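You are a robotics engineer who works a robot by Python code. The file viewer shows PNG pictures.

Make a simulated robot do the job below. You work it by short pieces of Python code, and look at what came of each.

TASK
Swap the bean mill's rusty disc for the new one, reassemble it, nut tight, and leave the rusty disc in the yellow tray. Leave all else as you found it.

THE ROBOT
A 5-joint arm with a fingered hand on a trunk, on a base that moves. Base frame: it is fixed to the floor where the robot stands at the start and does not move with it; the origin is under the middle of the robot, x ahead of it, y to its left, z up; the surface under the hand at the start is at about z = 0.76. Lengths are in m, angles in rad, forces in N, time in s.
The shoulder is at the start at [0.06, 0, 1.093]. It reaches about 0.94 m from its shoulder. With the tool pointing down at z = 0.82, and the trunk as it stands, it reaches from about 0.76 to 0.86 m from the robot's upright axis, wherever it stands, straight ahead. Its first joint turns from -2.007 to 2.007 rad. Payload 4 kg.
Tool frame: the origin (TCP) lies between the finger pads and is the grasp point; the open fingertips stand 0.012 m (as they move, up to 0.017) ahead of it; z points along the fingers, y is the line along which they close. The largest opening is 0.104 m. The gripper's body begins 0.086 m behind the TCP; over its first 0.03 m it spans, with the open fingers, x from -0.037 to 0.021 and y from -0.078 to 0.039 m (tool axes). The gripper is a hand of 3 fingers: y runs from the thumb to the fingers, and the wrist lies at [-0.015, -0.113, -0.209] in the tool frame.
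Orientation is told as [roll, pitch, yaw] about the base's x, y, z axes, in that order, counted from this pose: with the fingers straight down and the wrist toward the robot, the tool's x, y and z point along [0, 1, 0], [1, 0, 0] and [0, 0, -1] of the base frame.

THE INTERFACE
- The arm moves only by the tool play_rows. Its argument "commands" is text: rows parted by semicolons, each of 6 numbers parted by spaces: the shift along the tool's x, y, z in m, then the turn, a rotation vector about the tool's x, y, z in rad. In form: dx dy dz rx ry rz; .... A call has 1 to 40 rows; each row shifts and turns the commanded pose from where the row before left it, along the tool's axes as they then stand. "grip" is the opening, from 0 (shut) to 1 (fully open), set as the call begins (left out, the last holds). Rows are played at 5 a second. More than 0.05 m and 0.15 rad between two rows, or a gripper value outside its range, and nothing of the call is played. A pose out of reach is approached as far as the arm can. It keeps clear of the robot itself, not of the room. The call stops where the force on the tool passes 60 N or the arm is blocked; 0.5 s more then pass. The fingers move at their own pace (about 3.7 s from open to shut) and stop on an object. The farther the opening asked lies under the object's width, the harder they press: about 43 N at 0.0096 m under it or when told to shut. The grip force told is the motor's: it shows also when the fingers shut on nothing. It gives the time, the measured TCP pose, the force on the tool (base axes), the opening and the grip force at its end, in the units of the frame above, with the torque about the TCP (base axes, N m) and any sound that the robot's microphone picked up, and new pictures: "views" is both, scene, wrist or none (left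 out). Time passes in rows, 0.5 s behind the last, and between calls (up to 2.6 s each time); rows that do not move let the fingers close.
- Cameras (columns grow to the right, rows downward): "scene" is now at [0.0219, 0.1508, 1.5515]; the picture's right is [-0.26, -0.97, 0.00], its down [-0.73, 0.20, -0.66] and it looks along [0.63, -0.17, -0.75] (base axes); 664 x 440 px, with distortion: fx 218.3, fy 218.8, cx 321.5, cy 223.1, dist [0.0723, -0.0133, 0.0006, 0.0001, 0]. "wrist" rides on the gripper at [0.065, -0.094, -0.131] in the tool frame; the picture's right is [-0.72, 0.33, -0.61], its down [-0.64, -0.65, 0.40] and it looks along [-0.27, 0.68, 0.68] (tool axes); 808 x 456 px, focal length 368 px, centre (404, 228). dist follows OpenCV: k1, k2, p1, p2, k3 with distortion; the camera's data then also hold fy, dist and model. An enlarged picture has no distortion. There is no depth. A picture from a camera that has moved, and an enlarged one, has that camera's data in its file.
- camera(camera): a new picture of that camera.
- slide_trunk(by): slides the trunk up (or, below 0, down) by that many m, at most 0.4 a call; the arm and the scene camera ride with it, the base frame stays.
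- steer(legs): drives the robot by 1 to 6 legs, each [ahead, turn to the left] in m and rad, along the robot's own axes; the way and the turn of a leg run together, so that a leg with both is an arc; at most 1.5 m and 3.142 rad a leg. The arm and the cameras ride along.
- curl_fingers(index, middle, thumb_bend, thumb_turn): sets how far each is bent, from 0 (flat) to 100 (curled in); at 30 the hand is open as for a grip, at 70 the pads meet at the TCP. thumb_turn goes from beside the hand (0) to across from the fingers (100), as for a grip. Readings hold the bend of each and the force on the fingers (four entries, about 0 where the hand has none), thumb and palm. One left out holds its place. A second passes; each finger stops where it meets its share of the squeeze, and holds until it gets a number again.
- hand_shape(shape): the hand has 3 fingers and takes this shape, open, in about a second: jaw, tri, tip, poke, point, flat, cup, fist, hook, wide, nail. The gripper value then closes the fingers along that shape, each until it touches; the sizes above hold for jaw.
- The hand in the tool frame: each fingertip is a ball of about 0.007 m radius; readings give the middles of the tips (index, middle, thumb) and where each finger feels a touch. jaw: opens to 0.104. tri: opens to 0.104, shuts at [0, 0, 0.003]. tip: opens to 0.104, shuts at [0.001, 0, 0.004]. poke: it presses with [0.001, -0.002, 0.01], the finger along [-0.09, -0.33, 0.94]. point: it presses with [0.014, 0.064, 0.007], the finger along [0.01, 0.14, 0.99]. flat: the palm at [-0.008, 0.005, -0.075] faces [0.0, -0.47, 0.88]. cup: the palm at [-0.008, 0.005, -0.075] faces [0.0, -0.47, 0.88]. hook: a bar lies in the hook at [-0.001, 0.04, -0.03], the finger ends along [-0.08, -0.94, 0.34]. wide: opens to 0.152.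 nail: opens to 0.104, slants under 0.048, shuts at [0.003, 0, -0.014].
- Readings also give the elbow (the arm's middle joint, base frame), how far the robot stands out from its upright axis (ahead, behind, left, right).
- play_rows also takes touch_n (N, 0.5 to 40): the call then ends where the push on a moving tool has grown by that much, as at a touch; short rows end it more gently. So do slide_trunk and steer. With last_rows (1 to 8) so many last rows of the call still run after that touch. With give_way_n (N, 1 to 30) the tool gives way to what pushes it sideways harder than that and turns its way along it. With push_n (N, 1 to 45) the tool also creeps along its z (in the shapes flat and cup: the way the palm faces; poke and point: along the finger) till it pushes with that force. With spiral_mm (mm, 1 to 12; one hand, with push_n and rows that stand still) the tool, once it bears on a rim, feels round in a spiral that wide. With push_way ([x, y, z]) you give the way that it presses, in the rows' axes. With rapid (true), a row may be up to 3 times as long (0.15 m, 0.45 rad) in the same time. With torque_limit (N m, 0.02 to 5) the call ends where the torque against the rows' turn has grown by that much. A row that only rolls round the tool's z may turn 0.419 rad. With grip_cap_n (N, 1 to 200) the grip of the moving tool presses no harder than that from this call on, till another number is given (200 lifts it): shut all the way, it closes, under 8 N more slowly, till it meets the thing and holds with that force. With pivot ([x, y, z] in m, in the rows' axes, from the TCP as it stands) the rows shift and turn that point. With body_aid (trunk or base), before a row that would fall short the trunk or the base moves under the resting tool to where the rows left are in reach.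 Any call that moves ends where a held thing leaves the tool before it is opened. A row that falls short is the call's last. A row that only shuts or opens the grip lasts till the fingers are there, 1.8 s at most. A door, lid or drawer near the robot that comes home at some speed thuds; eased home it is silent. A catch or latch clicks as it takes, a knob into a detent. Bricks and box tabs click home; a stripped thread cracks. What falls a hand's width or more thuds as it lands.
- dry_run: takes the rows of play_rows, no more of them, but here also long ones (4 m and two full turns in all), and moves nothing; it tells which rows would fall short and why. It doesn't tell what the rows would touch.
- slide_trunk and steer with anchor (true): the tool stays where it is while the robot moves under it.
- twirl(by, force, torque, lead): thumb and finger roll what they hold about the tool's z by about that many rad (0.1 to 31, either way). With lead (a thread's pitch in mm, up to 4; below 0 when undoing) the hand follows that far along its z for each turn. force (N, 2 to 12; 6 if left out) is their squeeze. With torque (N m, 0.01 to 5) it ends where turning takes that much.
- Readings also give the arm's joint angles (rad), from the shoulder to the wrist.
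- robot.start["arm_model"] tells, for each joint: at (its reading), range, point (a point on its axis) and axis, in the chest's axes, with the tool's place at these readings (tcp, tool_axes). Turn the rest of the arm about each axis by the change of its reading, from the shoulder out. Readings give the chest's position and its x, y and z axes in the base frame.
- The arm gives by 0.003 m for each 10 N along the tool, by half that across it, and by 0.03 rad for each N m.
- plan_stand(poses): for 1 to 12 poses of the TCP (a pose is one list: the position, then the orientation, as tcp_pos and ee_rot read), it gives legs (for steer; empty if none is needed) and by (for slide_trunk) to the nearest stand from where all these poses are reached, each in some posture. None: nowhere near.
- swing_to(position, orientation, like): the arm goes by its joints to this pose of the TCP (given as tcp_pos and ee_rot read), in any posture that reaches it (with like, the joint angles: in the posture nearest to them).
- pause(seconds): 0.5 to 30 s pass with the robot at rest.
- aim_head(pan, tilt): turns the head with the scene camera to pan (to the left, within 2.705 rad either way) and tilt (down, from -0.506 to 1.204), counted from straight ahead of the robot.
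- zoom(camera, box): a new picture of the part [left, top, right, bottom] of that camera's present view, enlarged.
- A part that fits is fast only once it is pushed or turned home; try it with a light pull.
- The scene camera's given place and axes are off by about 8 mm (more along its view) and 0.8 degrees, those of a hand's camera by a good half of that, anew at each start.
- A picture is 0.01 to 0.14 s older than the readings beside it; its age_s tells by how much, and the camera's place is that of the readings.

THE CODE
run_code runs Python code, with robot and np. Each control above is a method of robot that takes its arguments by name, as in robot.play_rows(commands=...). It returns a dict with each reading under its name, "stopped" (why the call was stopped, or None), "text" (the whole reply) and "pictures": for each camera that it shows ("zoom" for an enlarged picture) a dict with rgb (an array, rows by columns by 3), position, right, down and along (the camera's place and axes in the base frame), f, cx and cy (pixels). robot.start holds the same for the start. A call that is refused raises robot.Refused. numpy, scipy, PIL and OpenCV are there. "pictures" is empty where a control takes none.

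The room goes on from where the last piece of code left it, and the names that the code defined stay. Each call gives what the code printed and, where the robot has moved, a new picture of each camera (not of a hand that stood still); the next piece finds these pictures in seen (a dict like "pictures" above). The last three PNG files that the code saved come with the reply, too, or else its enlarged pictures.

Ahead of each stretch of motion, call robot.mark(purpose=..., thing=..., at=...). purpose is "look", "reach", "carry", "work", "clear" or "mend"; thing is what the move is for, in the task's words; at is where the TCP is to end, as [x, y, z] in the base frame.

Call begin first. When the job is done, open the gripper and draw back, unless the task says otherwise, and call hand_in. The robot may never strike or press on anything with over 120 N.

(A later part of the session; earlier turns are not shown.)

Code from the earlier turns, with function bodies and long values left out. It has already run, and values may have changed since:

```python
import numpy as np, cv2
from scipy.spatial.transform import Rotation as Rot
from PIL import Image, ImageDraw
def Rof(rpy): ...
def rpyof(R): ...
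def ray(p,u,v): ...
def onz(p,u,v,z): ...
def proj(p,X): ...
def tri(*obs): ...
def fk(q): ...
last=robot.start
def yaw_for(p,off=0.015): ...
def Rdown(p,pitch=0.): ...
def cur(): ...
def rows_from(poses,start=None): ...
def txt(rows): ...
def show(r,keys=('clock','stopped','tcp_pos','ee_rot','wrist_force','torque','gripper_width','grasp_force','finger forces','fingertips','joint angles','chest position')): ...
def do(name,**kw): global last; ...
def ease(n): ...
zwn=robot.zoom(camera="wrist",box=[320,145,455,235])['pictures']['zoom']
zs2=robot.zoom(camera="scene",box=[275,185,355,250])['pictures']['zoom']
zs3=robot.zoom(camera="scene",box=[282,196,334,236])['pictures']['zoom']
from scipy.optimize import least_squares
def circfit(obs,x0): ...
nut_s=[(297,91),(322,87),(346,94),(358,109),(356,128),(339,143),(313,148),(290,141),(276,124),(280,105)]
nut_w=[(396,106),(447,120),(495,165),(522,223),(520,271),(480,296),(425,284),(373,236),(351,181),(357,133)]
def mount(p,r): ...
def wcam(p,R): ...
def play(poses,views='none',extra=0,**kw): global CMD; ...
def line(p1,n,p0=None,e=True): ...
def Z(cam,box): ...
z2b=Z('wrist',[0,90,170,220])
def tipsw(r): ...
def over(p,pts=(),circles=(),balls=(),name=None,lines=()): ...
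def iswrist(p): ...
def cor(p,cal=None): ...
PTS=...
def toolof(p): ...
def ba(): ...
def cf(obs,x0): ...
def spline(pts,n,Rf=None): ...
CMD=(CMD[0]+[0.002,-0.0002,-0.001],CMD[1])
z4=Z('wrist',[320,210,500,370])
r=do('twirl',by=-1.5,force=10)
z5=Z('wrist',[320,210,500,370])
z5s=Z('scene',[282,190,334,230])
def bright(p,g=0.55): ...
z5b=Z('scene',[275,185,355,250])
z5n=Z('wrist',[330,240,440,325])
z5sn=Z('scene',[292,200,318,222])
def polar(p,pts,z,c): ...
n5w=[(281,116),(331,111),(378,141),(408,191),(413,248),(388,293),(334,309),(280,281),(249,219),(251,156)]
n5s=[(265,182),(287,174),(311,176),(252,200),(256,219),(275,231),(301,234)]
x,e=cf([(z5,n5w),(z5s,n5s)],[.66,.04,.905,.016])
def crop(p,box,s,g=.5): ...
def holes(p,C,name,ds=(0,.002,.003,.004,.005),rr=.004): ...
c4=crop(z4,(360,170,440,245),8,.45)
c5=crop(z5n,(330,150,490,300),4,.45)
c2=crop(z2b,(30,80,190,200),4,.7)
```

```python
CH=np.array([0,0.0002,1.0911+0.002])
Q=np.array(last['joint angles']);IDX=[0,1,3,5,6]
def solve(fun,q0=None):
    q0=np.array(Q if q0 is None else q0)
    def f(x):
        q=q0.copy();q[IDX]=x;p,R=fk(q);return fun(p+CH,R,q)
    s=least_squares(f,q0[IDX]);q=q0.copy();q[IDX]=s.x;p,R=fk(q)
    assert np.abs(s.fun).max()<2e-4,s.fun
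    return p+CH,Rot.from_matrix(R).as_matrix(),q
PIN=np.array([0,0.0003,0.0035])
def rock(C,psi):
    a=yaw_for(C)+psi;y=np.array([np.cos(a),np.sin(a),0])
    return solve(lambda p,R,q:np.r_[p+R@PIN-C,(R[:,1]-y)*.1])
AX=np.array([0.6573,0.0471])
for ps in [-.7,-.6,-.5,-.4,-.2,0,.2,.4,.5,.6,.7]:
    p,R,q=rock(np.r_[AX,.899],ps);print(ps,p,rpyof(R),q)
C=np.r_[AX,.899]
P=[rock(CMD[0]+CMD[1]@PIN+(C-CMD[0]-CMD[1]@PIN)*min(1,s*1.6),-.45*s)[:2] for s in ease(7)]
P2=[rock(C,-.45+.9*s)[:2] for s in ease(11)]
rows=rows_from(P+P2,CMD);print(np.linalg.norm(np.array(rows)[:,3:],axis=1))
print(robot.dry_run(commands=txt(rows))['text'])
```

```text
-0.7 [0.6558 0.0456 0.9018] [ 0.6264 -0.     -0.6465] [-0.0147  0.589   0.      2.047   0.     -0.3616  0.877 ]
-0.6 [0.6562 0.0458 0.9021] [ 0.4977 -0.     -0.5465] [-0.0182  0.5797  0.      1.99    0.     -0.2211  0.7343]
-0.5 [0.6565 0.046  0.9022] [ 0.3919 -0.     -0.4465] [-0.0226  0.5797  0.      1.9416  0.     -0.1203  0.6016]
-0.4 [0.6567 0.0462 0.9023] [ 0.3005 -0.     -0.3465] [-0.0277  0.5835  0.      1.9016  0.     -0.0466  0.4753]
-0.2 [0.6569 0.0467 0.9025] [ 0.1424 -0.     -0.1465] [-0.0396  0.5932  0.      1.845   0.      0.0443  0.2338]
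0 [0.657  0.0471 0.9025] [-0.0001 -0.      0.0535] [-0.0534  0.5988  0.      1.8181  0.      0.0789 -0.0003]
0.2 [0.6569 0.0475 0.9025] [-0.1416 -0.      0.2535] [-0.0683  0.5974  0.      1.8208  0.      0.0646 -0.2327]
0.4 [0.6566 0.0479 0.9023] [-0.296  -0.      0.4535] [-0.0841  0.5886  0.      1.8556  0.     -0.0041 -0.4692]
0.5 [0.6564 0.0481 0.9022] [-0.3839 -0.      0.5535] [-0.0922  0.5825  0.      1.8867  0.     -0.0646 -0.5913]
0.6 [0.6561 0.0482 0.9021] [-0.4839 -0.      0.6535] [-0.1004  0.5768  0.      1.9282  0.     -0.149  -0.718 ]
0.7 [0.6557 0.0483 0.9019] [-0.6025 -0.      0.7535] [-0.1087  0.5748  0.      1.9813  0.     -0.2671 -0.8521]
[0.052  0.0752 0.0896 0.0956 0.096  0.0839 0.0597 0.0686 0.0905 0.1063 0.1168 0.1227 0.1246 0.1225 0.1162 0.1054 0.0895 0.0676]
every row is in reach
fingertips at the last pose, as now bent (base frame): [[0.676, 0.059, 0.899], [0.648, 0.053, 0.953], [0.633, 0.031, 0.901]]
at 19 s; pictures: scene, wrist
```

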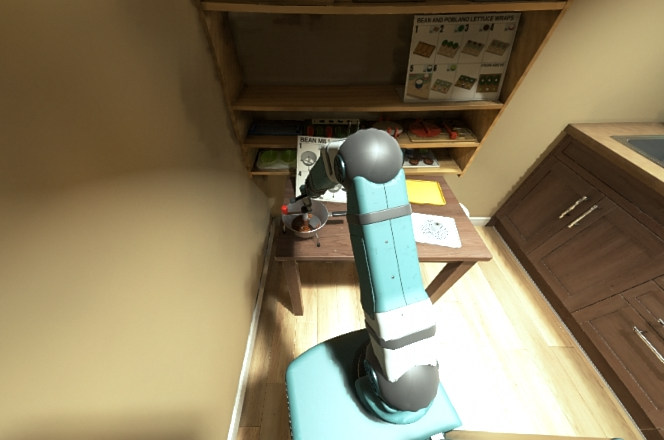

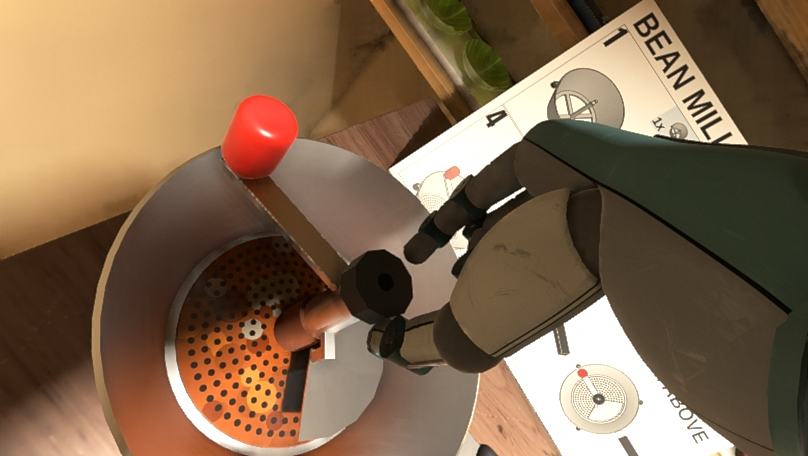

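```python
robot.mark(purpose="mend",thing="nut",at=P[-1][0].tolist())
r=play(P,views='none',grip=0.43);show(r);print(CMD[0],rpyof(CMD[1]))
def nutview(z=.905,tag=''):
    w=robot.camera(camera='wrist')['pictures']['wrist'];u,v=proj(cor(w),[*AX,z-.012])
    a=Z('wrist',[u-110,v-62,u+110,v+62]);b=Z('scene',[275,195,345,250])
    over(cor(bright(a)),circles=[([*AX,z],.016),([*AX,.8434],.013)],balls=[(t,.007) for t in tipsw(last)[[0,2]]],name='a'+tag+'.png')
    over(cor(b),circles=[([*AX,z],.016)],pts=[[0.5637,0.013,0.765],[0.6753,0.1462,0.765]],name='b'+tag+'.png')
    return a,b
z6,z6s=nutview()
```

```text
clock 20.9
stopped None
tcp_pos [0.6557, 0.0467, 0.9036]
ee_rot [0.342, 0.001, -0.395]
wrist_force [-0.4, 0.6, -1.0]
torque [-0.01, -0.03, 0.0]
gripper_width 0.0438
grasp_force 0.0
finger forces [0.0, 0.0, 0.0, 0.0, 0.1, 0.0]
fingertips [[-0.0005, 0.0294, 0.0043], [-0.0083, -0.0045, -0.0465], [-0.0004, -0.0295, 0.0029]]
joint angles [-0.026, 0.576, 0.0, 1.922, 0.0, -0.073, 0.538]
chest position [-0.0001, 0.0002, 1.0911]
[0.6566 0.0461 0.9023] [ 0.3448 -0.     -0.3965]
at 21 s; pictures: scene, wrist, a.png, b.png
```

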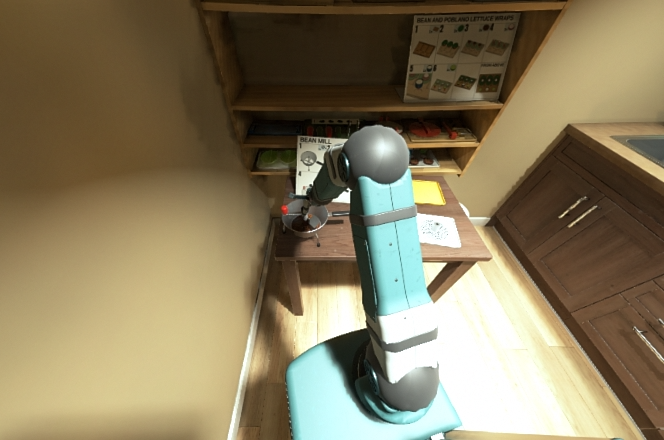

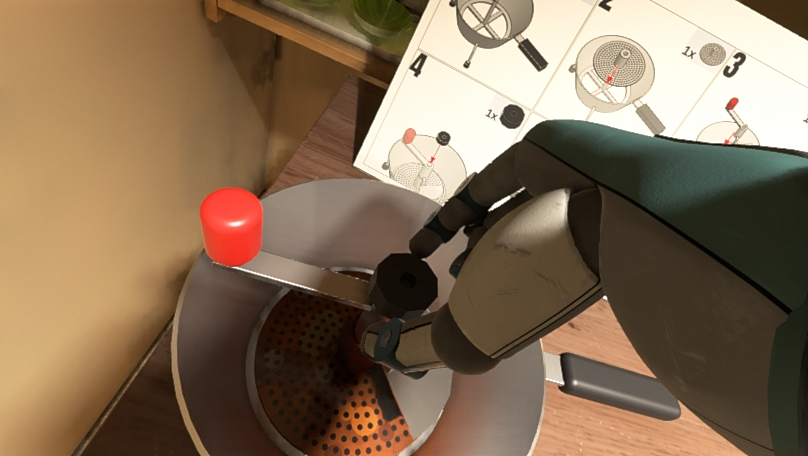

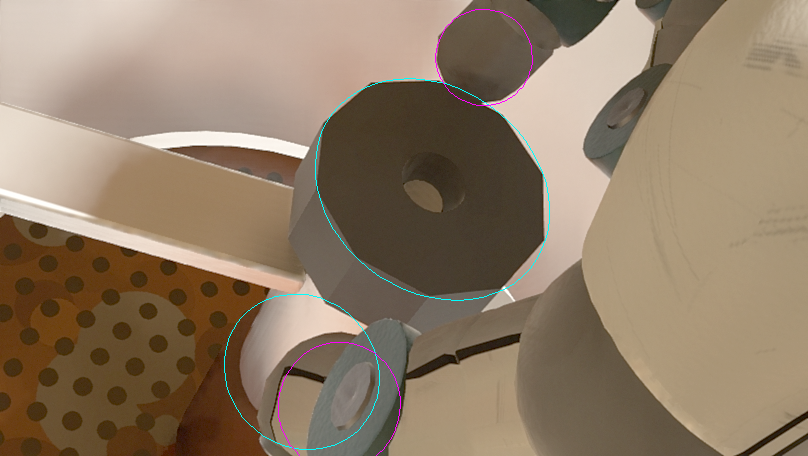

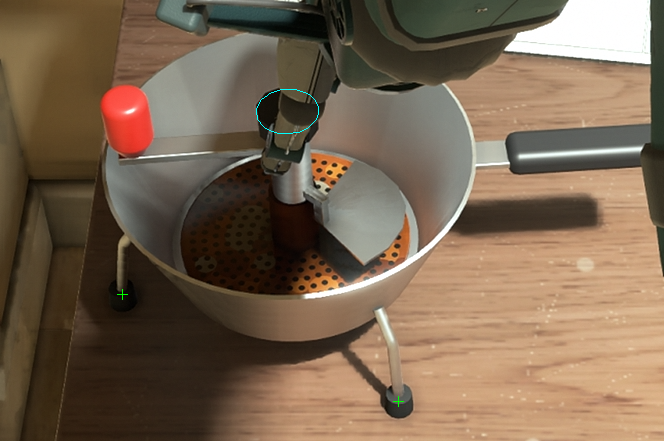

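```python
def brief(r): print({k:r.get(k) for k in ('clock','stopped','tcp_pos','wrist_force','mean force','torque','gripper_width','grasp_force','finger forces','fingertips','touch','sound') if r.get(k) is not None})
robot.mark(purpose="work",thing="nut",at=rock(C,.45)[0].tolist())
r=play([],extra=5,grip=0,grip_cap_n=14);brief(r)
Cd=C-[0,0,.0015]
r=play([rock(Cd,ps)[:2] for ps in [-.45,-.41,-.35,-.28,-.21,-.15]]);brief(r)
z7,z7s=nutview()
```

```text
{'clock': 23.0, 'tcp_pos': [0.6562, 0.0464, 0.9033], 'wrist_force': [2.8, -1.7, -0.3], 'mean force': [1.37, -0.71, 0.14], 'torque': [-0.04, -0.02, 0.01], 'gripper_width': 0.0248, 'grasp_force': 14.4, 'finger forces': [14.9, 0.1, 0.0, 0.0, 12.5, 0.0], 'fingertips': [[0.0, 0.0205, 0.0033], [-0.0081, -0.0042, -0.0563], [0.0005, -0.0218, 0.0028]], 'touch': [[0.0001, 0.0164, 0.0044], None, [0.0006, -0.0157, 0.0036]]}
{'clock': 24.6, 'tcp_pos': [0.6569, 0.0453, 0.9036], 'wrist_force': [2.0, -0.4, 2.4], 'torque': [0.01, -0.04, -0.14], 'gripper_width': 0.0254, 'grasp_force': 14.0, 'finger forces': [14.2, 0.0, 0.1, 0.0, 11.8, 0.1], 'fingertips': [[0.0, 0.0187, 0.0044], [-0.0079, -0.0019, -0.059], [0.0045, -0.0208, 0.0028]], 'touch': [[0.0005, 0.0153, 0.0044], None, [0.004, -0.0156, 0.0023]]}
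at 25 s; pictures: scene, wrist, a.png, b.png
```

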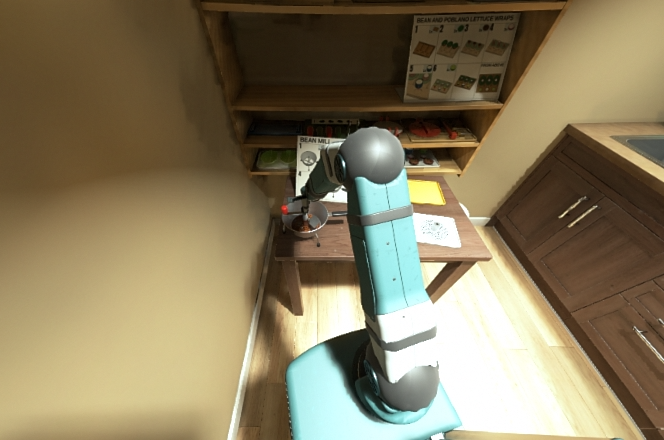

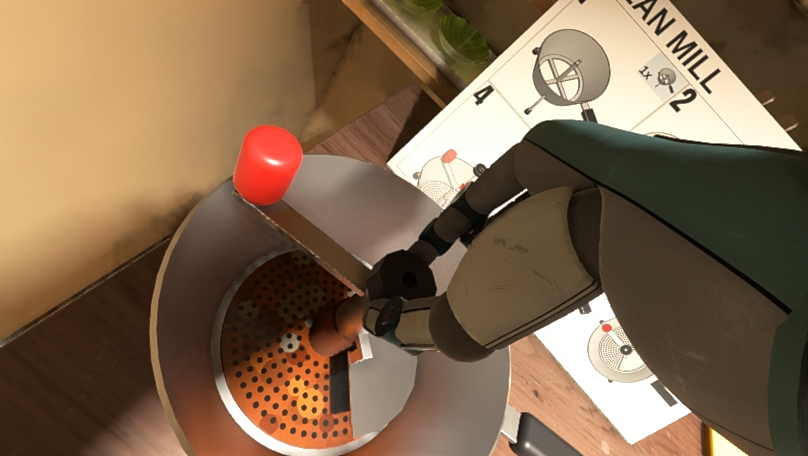

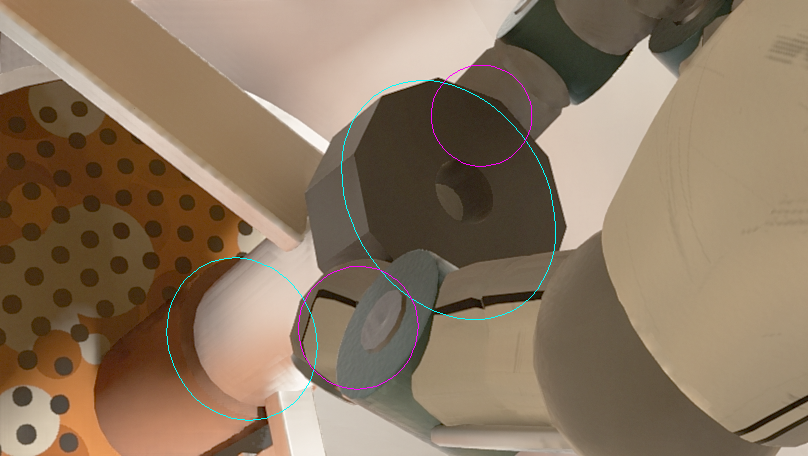

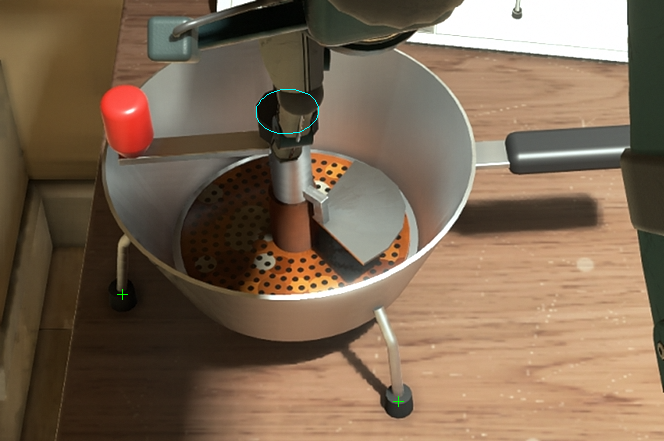

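```python
def phase(p,pts,z=.905):
    X=np.array([onz(cor(p),u,v,z) for u,v in pts])[:,:2]
    s=least_squares(lambda c:np.hypot(*(X-c).T)-.016,AX);X=X-s.x
    return s.x,round(float(np.degrees(np.angle(np.exp(10j*np.arctan2(X[:,1],X[:,0])).sum()))/10%36),1)
print(phase(z6,[(371,83),(440,80),(502,115),(543,175),(545,239),(504,286),(430,297),(359,259),(317,190),(324,123)]))
print(phase(z7,[(438,78),(381,97),(354,154),(369,229),(566,226),(548,156)]))
r=play([rock(Cd,ps)[:2] for ps in [-.10,-.03,.04,.11,.16]]);brief(r)
z8,z8s=nutview()
```

```text
(array([0.6576, 0.0472]), 31.5)
(array([0.6587, 0.0458]), 31.6)
{'clock': 25.9, 'tcp_pos': [0.6573, 0.0454, 0.9026], 'wrist_force': [3.2, 0.9, 1.5], 'torque': [0.02, -0.12, -0.16], 'gripper_width': 0.0243, 'grasp_force': 13.9, 'finger forces': [15.4, 0.1, 0.1, 0.0, 12.9, 0.0], 'fingertips': [[0.0005, 0.0196, 0.0042], [-0.0081, -0.0021, -0.0582], [0.002, -0.0199, 0.0018]], 'touch': [[0.0, 0.015, 0.0046], None, [0.002, -0.0149, 0.0027]]}
at 26 s; pictures: scene, wrist, a.png, b.png
```

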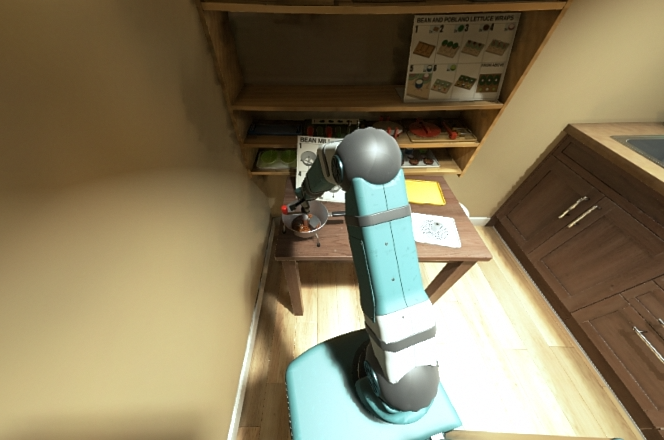

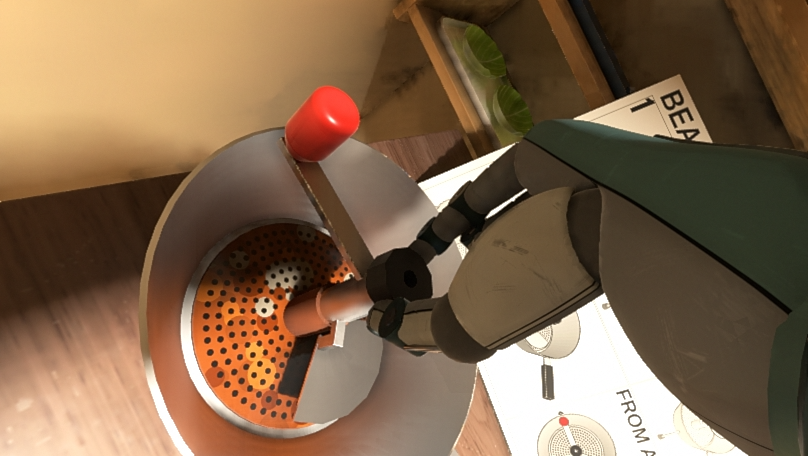

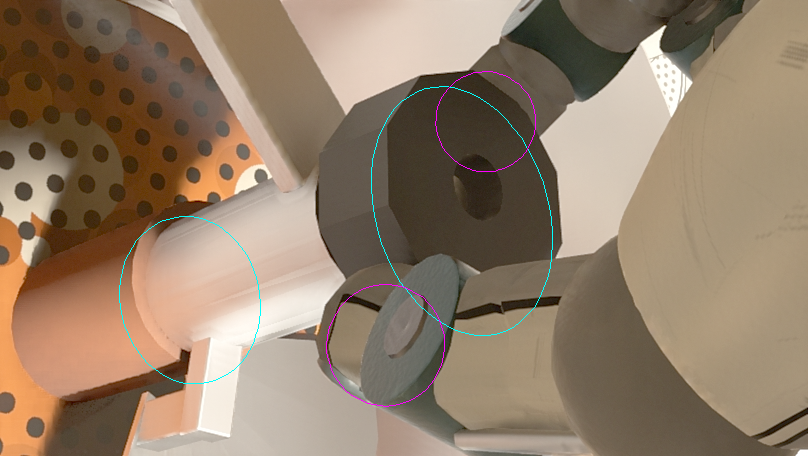

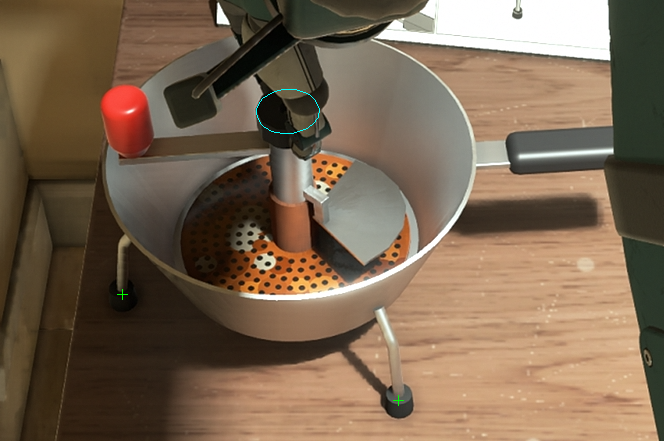

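```python
print(phase(z8,[(420,76),(388,120),(388,196),(469,71),(557,174),(562,244)]))
over(bright(z8,.4),name='a.png')
print(last['text'])
```

```text
(array([0.6612, 0.0476]), 5.0)
clock: 25.9
tcp_pos: [0.6573, 0.0454, 0.9026]
ee_rot: [-0.111, -0.003, 0.206]
wrist_force: [3.2, 0.9, 1.5]
torque: [0.02, -0.12, -0.16]
gripper_width: 0.0243
grasp_force: 13.9
shape: tip
bend: [59.0, 100.0, 60.0, 100.0]
finger forces: [15.4, 0.1, 0.1, 0.0, 12.9, 0.0]
fingertips: [[0.0005, 0.0196, 0.0042], [-0.0081, -0.0021, -0.0582], [0.002, -0.0199, 0.0018]]
touch: [[0.0, 0.015, 0.0046], -, [0.002, -0.0149, 0.0027]]
joint angles: [-0.061, 0.595, 0.0, 1.82, 0.0, 0.07, -0.18]
elbow: [0.2791, 0.0127, 1.3538]
joints allow a turn about the tool's z of: [0.0, 0.0]
trunk travel left (down, up): [-0.606, 0.384]
robot x, y, heading: [-0.0037, -0.0002, 0.001]
stands out: [0.7, 0.286, 0.326, 0.326]
chest position: [0.0001, 0.0003, 1.091]
chest axes: [[1.0, 0.0, -0.0002], [0.0, 1.0, -0.0002], [0.0002, 0.0002, 1.0]]
head pan, tilt: [-0.264, 0.855]
at 26 s; pictures: a.png
```

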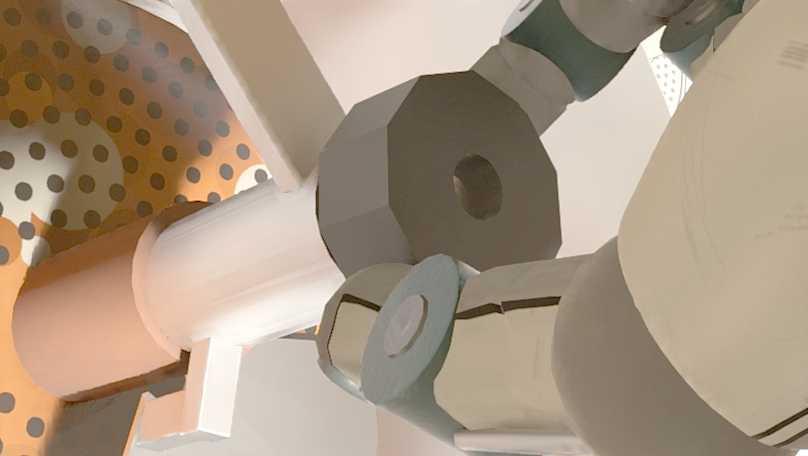

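```python
r=play([rock(Cd,ps)[:2] for ps in [.21,.28,.35,.42,.48,.53]]);brief(r)
z9,z9s=nutview()
over(bright(z9,.4),name='c.png')
```

```text
{'clock': 27.5, 'tcp_pos': [0.6556, 0.0478, 0.9022], 'wrist_force': [4.5, 1.1, 0.9], 'torque': [0.07, -0.07, -0.02], 'gripper_width': 0.0239, 'grasp_force': 14.2, 'finger forces': [16.1, 0.0, 0.0, 0.0, 11.6, 0.1], 'fingertips': [[0.0009, 0.0186, 0.0045], [-0.0081, -0.0021, -0.0582], [-0.0017, -0.0204, 0.0018]], 'touch': [[-0.0002, 0.0151, 0.0038], None, [-0.0008, -0.0146, 0.0021]]}
at 27 s; pictures: scene, wrist, a.png, b.png, c.png
```

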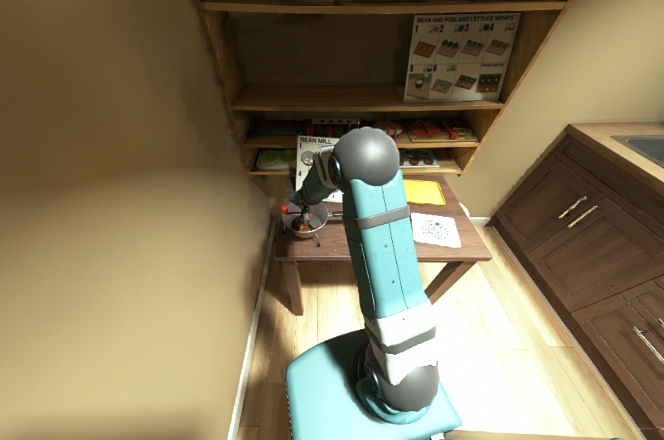

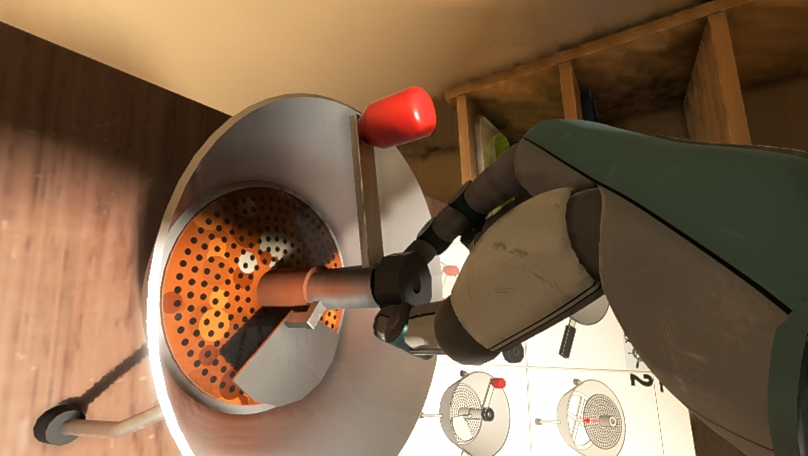

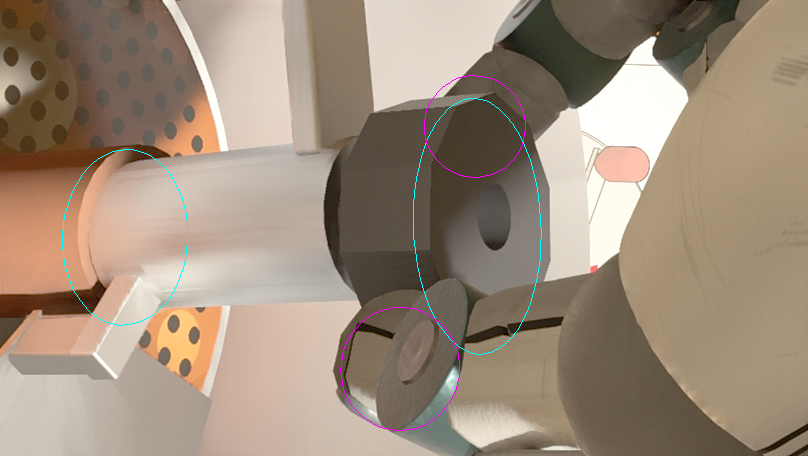

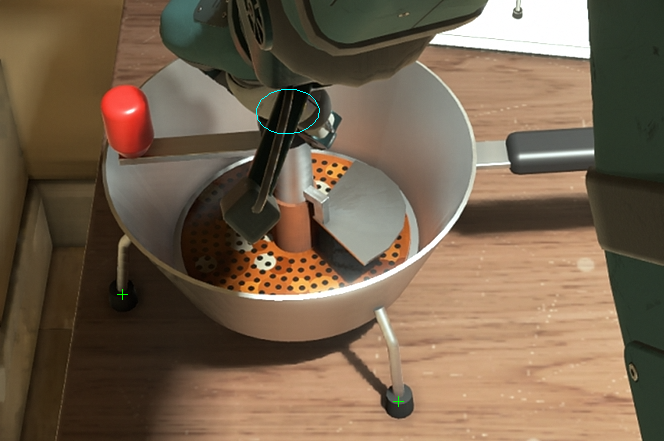

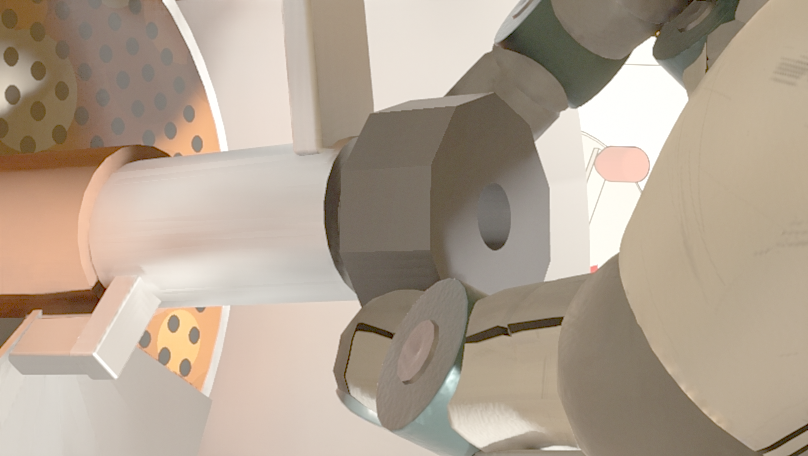

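```python
W9=seen['wrist'];R9=last
z9b=Z('wrist',[200,250,380,420]);z9k=Z('wrist',[310,75,470,275]);z9f=Z('wrist',[10,380,150,456])
PTS['nut2']=[(z5n,408,226),(z6,433,183),(z7,464,191),(z8,478,187),(z9,494,216),(z5sn,325,179)]
PTS['foot2']=[(z5b,355,407),(W9,57,425)]
CAL=ba()
PIN=np.array([0,-0.0012,0.0032])
```

```text
cost 10.393519046662806 122 2.923824735497447
[-0.005   0.0057 -0.0028 -0.0023 -0.0018 -0.005  -0.0019  0.0009  0.0089  0.0014  0.006  -0.0065  0.7596]
[0.0011 0.0011 0.0023 0.0036 0.0038 0.0025 0.0041 0.0042 0.0028 0.0046 0.0045 0.0025 0.003 ]
nut [0.6666 0.0368 0.9057] [0.002  0.001  0.0024]
bl_hi [0.6096 0.0165 0.8364] [0.0018 0.0009 0.0025]
bl_lo [ 0.7044 -0.0119  0.8109] [0.0022 0.0011 0.0029]
sh_br [ 0.7254 -0.3374  0.7655] [0.004  0.003  0.0044]
sh_bl [0.8901 0.0524 0.76  ] [0.0048 0.0018 0.0047]
p4nut [ 0.8952 -0.0323  0.8264] [0.0046 0.0017 0.0039]
p4arrow [ 0.8819 -0.0269  0.7963] [0.0045 0.0017 0.0041]
p6nut [ 0.7928 -0.2626  0.8184] [0.0047 0.0028 0.0046]
tray [ 0.8763 -0.5493  0.7712] [0.0066 0.0056 0.0054]
knob [0.6886 0.1158 0.903 ] [0.0059 0.0011 0.0053]
foot [0.5673 0.0134 0.7656] [0.003  0.0014 0.0052]
spotA [ 0.7088 -0.298   0.7596] [0.0028 0.0023 0.0031]
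spotB [ 0.6354 -0.3918  0.7596] [0.0024 0.0026 0.0031]
spotC [ 0.584  -0.2663  0.7596] [0.002  0.0018 0.0031]
spotD [ 0.5396 -0.3282  0.7596] [0.002  0.0022 0.0031]
knot [ 0.7245 -0.1932  0.7597] [0.0025 0.0019 0.003 ]
nut2 [0.6563 0.0483 0.9073] [0.0016 0.0007 0.0019]
foot2 [0.5625 0.014  0.7658] [0.0025 0.0014 0.0044]
[-0.4448  0.7696  0.1322  0.5911  0.5067 -0.2976  0.0767 -1.2158]
at 27 s; pictures: 076_zoom.png, 077_zoom.png, 078_zoom.png
```

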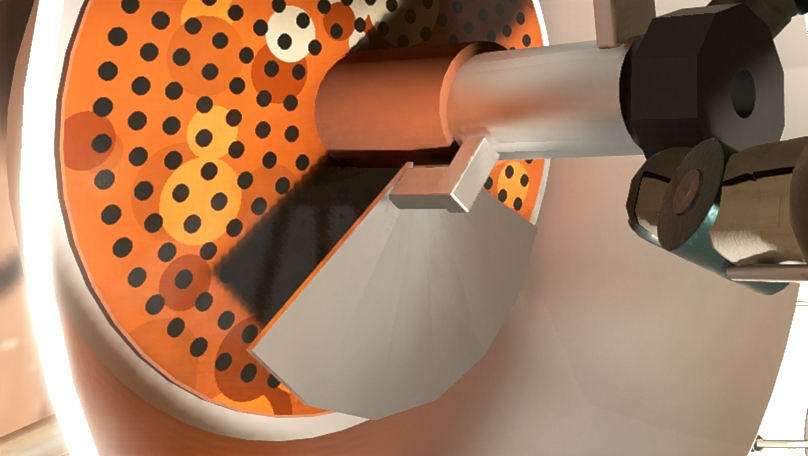

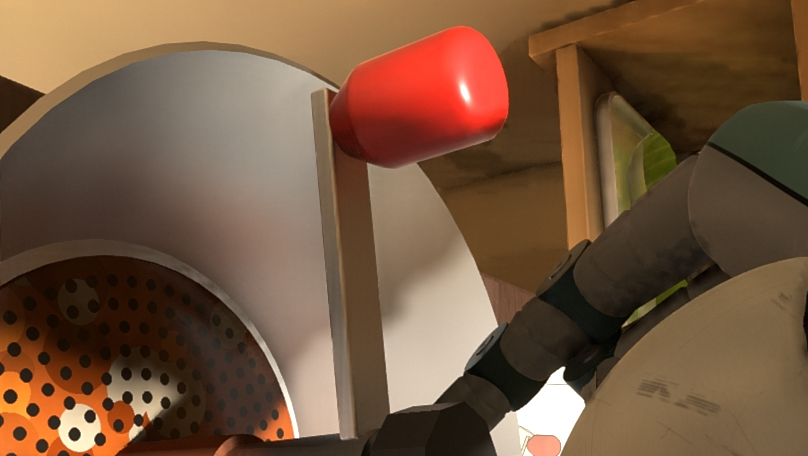

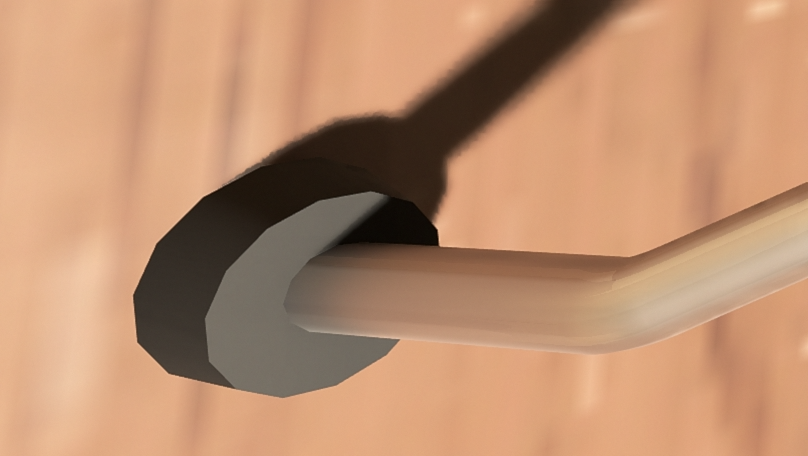

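```python
AX=np.array([0.6563,0.0478]);C=np.r_[AX,.9005]
r=play([CMD]+[rock(C,.53*(1-s))[:2] for s in ease(7)],grip=0.40);brief(r)
z10,_=nutview(.907,'0')
r=do('twirl',by=-2.0,force=4);brief(r);print(r.get('fingers rolled'),r.get('strokes'))
z11,z11s=nutview(.907)
over(bright(z10),name='c.png')
```

```text
{'clock': 30.9, 'tcp_pos': [0.6549, 0.048, 0.9062], 'wrist_force': [0.1, -0.9, -0.9], 'torque': [-0.03, -0.03, 0.03], 'gripper_width': 0.0419, 'grasp_force': 0.0, 'finger forces': [0.1, 0.0, 0.0, 0.0, 0.0, 0.0], 'fingertips': [[-0.0002, 0.0276, 0.0045], [-0.009, -0.0036, -0.0465], [0.0005, -0.0286, 0.0027]]}
{'clock': 45.9, 'stopped': 'it turns too hard, or the strokes slip, at about 0.03 N m', 'tcp_pos': [0.655, 0.048, 0.9062], 'wrist_force': [-0.2, -0.2, -0.3], 'mean force': [1.46, 0.23, 0.28], 'torque': [0.0, 0.0, 0.0], 'gripper_width': 0.0283, 'grasp_force': 0.1, 'finger forces': [0.0, 0.0, 0.0, 0.0, 0.1, 0.0], 'fingertips': [[-0.0004, 0.0234, 0.0052], [-0.0086, -0.0026, -0.0469], [-0.0003, -0.0259, 0.004]]}
-1.955 6
at 46 s; pictures: scene, wrist, a.png, b.png, c.png
```

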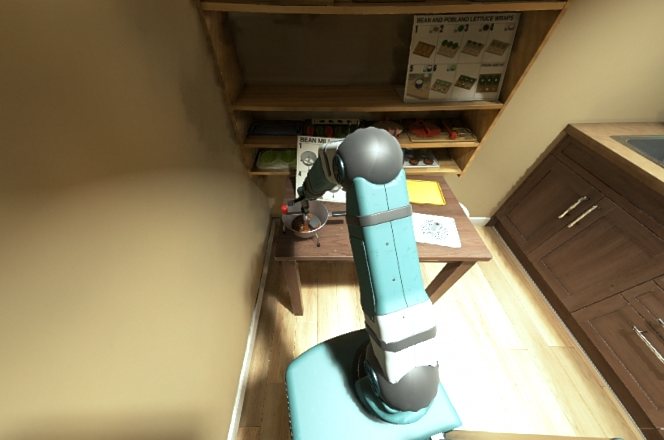

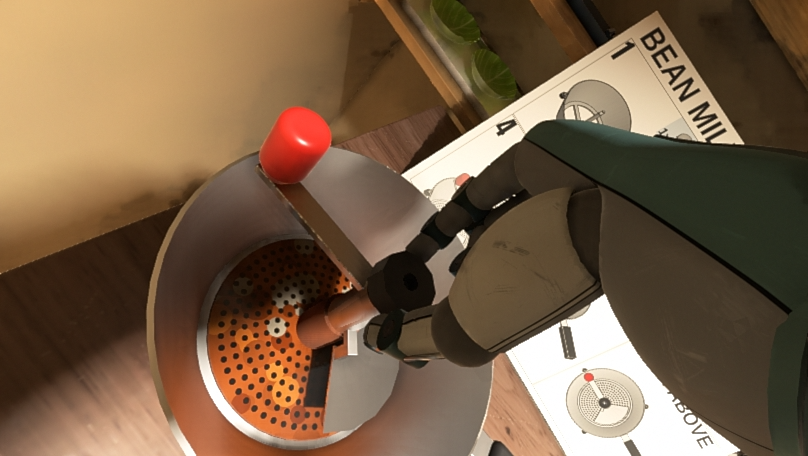

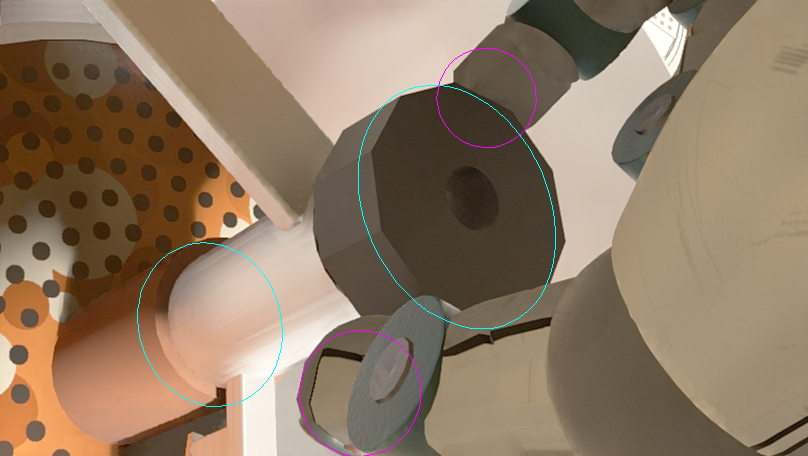

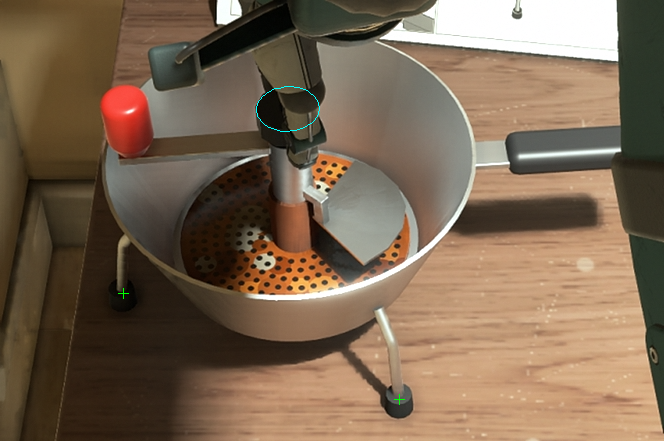

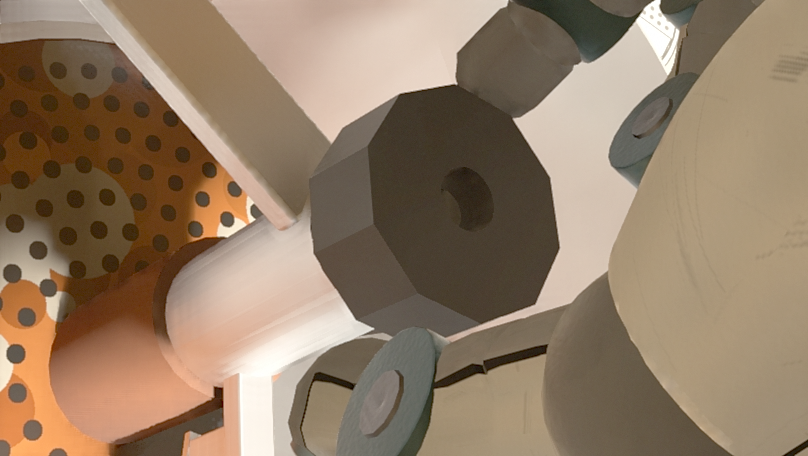

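```python
print(phase(z10,[(402,92),(456,84),(550,179),(559,247),(536,304),(478,322),(417,293),(374,223),(369,146)],.908))
print(phase(z11,[(400,96),(449,82),(551,169),(565,238),(372,152),(381,229)],.908))
PSI=0.;YAW=yaw_for(C);print(YAW)
def swing(ps1,C1,step=.14,C0=None):
    global PSI
    C0=CMD[0]+CMD[1]@PIN if C0 is None else C0
    g=np.linspace(PSI,ps1,13);Rs=[rock(C1,x)[1] for x in g]
    L=np.r_[0,np.cumsum([Rot.from_matrix(a.T@b).magnitude() for a,b in zip(Rs,Rs[1:])])]
    n=max(2,int(np.ceil(L[-1]/step+0.8)));w=np.ones(n);w[0]=w[-1]=.6;s=np.cumsum(w)/w.sum()
    out=[rock(C0+(C1-C0)*t,np.interp(t*L[-1],L,g))[:2] for t in s];PSI=ps1
    return out
```

```text
(array([0.6569, 0.0474]), 34.3)
(array([0.6571, 0.0472]), 3.0)
0.054745667338852236
at 46 s; pictures: none, as the robot has not moved
```

```python
TURN=0.
def b2(r): print(r['clock'],r['stopped'],'F',r['wrist_force'],'T',r['torque'],'w',r['gripper_width'],'ff',r['finger forces'][0],r['finger forces'][4],'tips',r['fingertips'][0],r['fingertips'][2],r.get('sound',''))
def stroke(a,b,Cz,dz=0.,cap=7,op=.39):
    global TURN
    r=play([CMD]+swing(a,np.r_[AX,Cz],step=.28),grip=op,rapid=True)
    assert r['stopped'] is None,r['text']
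    r=play([CMD]*3+swing(b,np.r_[AX,Cz+dz],step=.145),grip=0,grip_cap_n=cap);b2(r)
    assert r['stopped'] is None,r['text']
    TURN+=b-a
    return r
V=[]
for a in [-.316,-.628,-.628]:
    stroke(a,.628,.901)
    V.append(Z('wrist',[300,230,460,330]))
for i in (0,2): over(bright(V[i]),name='v%d.png'%i)
b=Z('scene',[275,195,345,250]);over(cor(b),pts=[[0.5625,0.014,0.765],[0.6745,0.147,0.765]],name='b.png')
```

```text
51.1 None F [1.1, -1.7, 1.7] T [0.01, -0.01, 0.02] w 0.0265 ff 5.0 4.9 tips [-0.0002, 0.0217, 0.0042] [-0.0003, -0.0211, 0.0021] 
58.0 None F [0.3, -1.8, 0.2] T [0.03, -0.04, -0.03] w 0.0241 ff 7.8 7.8 tips [0.0001, 0.0203, 0.0034] [0.0004, -0.0202, 0.0028] 
64.9 None F [1.0, -0.2, 0.2] T [0.04, -0.02, -0.03] w 0.0257 ff 7.8 5.7 tips [0.0005, 0.0198, 0.0035] [-0.0004, -0.021, 0.0039]
at 65 s; pictures: scene, wrist, v0.png, v2.png, b.png
```

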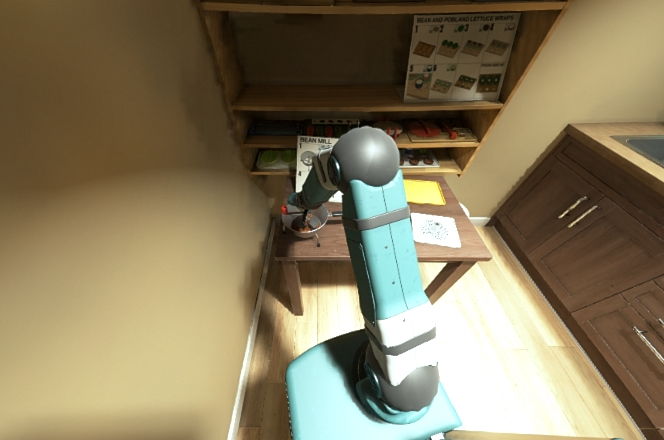

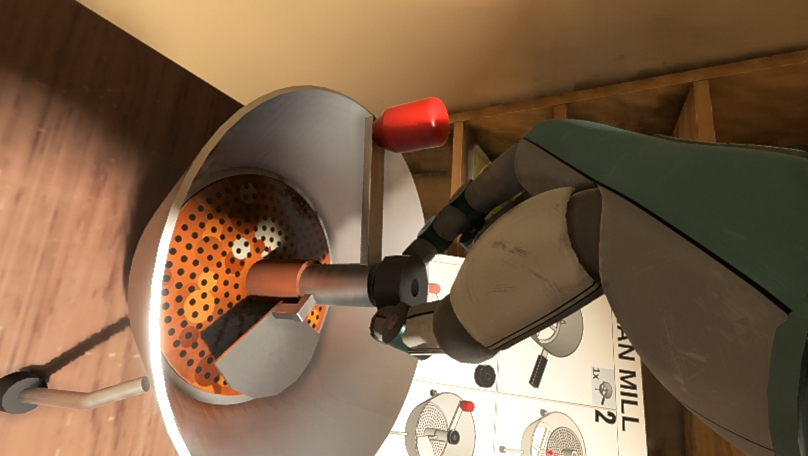

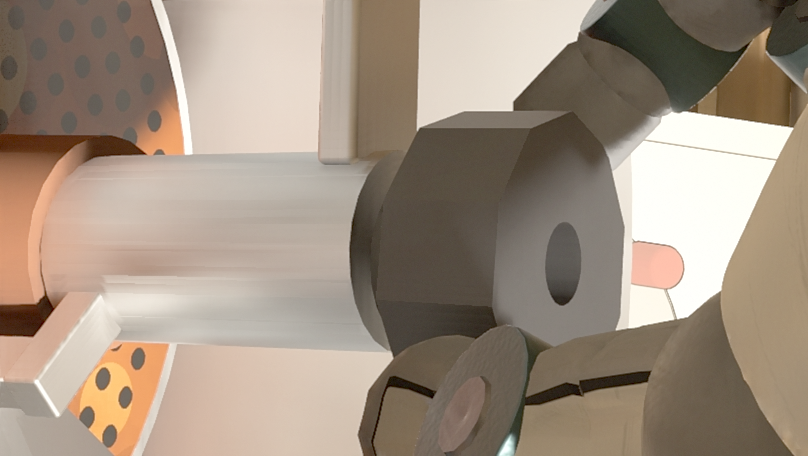

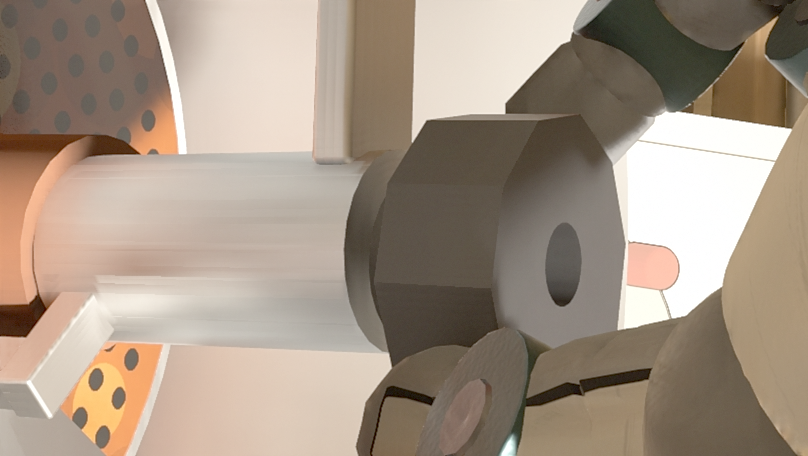

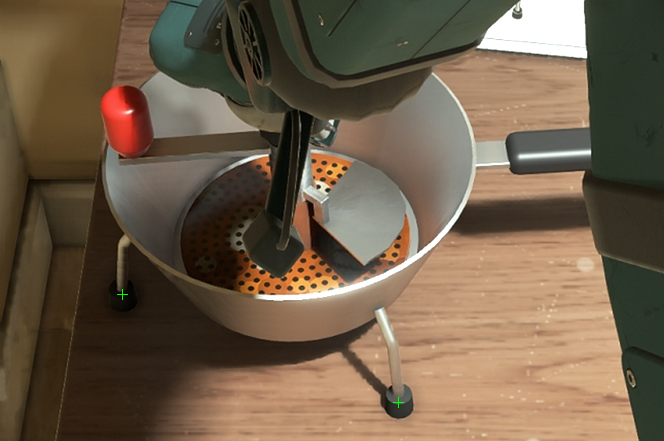

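```python
def gray(p): return cv2.GaussianBlur(cv2.cvtColor(bright(p)['rgb'],cv2.COLOR_RGB2GRAY),(0,0),1).astype('float32')
def track(a,b,box,m=30):
    x0,y0,x1,y1=[int(round(v)) for v in box];T=gray(a)[y0:y1,x0:x1];X0,Y0=max(0,x0-m),max(0,y0-m);I=gray(b)[Y0:y1+m,X0:x1+m]
    s=cv2.matchTemplate(I,T,cv2.TM_CCOEFF_NORMED);j,i=np.unravel_index(s.argmax(),s.shape);di=dj=0
    if 0<i<s.shape[1]-1: di=.5*(s[j,i-1]-s[j,i+1])/(s[j,i-1]-2*s[j,i]+s[j,i+1])
    if 0<j<s.shape[0]-1: dj=.5*(s[j-1,i]-s[j+1,i])/(s[j-1,i]-2*s[j,i]+s[j+1,i])
    return np.array([X0+i+di-x0,Y0+j+dj-y0]),round(float(s.max()),3)
REF=V[2]
def rise(v):
    d1,s1=track(REF,v,(285,110,352,185),95);d2,s2=track(REF,v,(535,215,592,315),40)
    return (d2[0]-d1[0]*1.08)/9.0,d1,d2,s1,s2
for v in V: print(rise(v))
H=0.
def undo(n):
    global H
    for k in range(n):
        stroke(-.628,.628,.9012+H*.001,dz=.0011)
        v=Z('wrist',[300,230,460,330]);V.append(v);h,d1,d2,s1,s2=rise(v);print(len(V),round(h,2),d1,d2,s1,s2)
        dh=h-H;H=h
        if not(0.1<dh<0.55) or s2<.93 or s1<.85 or abs(d2[1])>12: print('check');break
undo(5)
over(bright(V[-1]),name='v.png')
```

```text
(np.float64(-0.6247126142846214), array([5.1705, 0.2798]), array([-0.0383, -1.0409]), 0.995, 0.998)
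(np.float64(-0.15025405721531973), array([ 3.9096, -2.7877]), array([ 2.8701, -4.7188]), 0.996, 0.995)
(np.float64(-0.0012590874327967566), array([ 0.0117, -0.0049]), array([0.0013, 0.0017]), 1.0, 1.0)
71.9 None F [2.9, -0.9, -0.3] T [0.05, -0.02, -0.03] w 0.0224 ff 8.6 6.5 tips [0.0002, 0.0204, 0.0048] [0.0002, -0.0218, 0.0028] 
4 0.26 [-4.6275  0.3013] [-2.6968 -1.7675] 0.995 0.996
79.4 None F [0.3, -1.9, -1.1] T [0.0, 0.03, -0.03] w 0.0234 ff 6.1 7.1 tips [0.0003, 0.0204, 0.0039] [-0.0001, -0.0208, 0.0032] 
5 0.38 [-6.246  -4.9199] [-3.2975 -5.724 ] 0.991 0.995
86.5 None F [1.4, -3.0, 0.0] T [0.05, -0.01, -0.04] w 0.0227 ff 7.2 7.4 tips [-0.0007, 0.0204, 0.005] [-0.001, -0.0207, 0.0028] 
6 0.62 [-2.3643  3.0003] [3.0354 1.6846] 0.994 0.997
93.6 None F [0.1, -3.6, -0.1] T [0.02, 0.01, -0.01] w 0.0263 ff 6.1 6.0 tips [-0.0001, 0.0206, 0.0042] [-0.0001, -0.0193, 0.0029] 
7 0.78 [-4.1349  0.7249] [ 2.5361 -1.538 ] 0.995 0.992
100.8 None F [2.1, -2.1, -0.7] T [0.03, 0.0, -0.03] w 0.0262 ff 6.5 5.8 tips [-0.0009, 0.0208, 0.0041] [-0.0004, -0.0209, 0.0024] 
8 1.11 [-9.1177  0.4906] [ 0.1082 -1.5197] 0.995 0.996
at 101 s; pictures: scene, wrist, v.png
```

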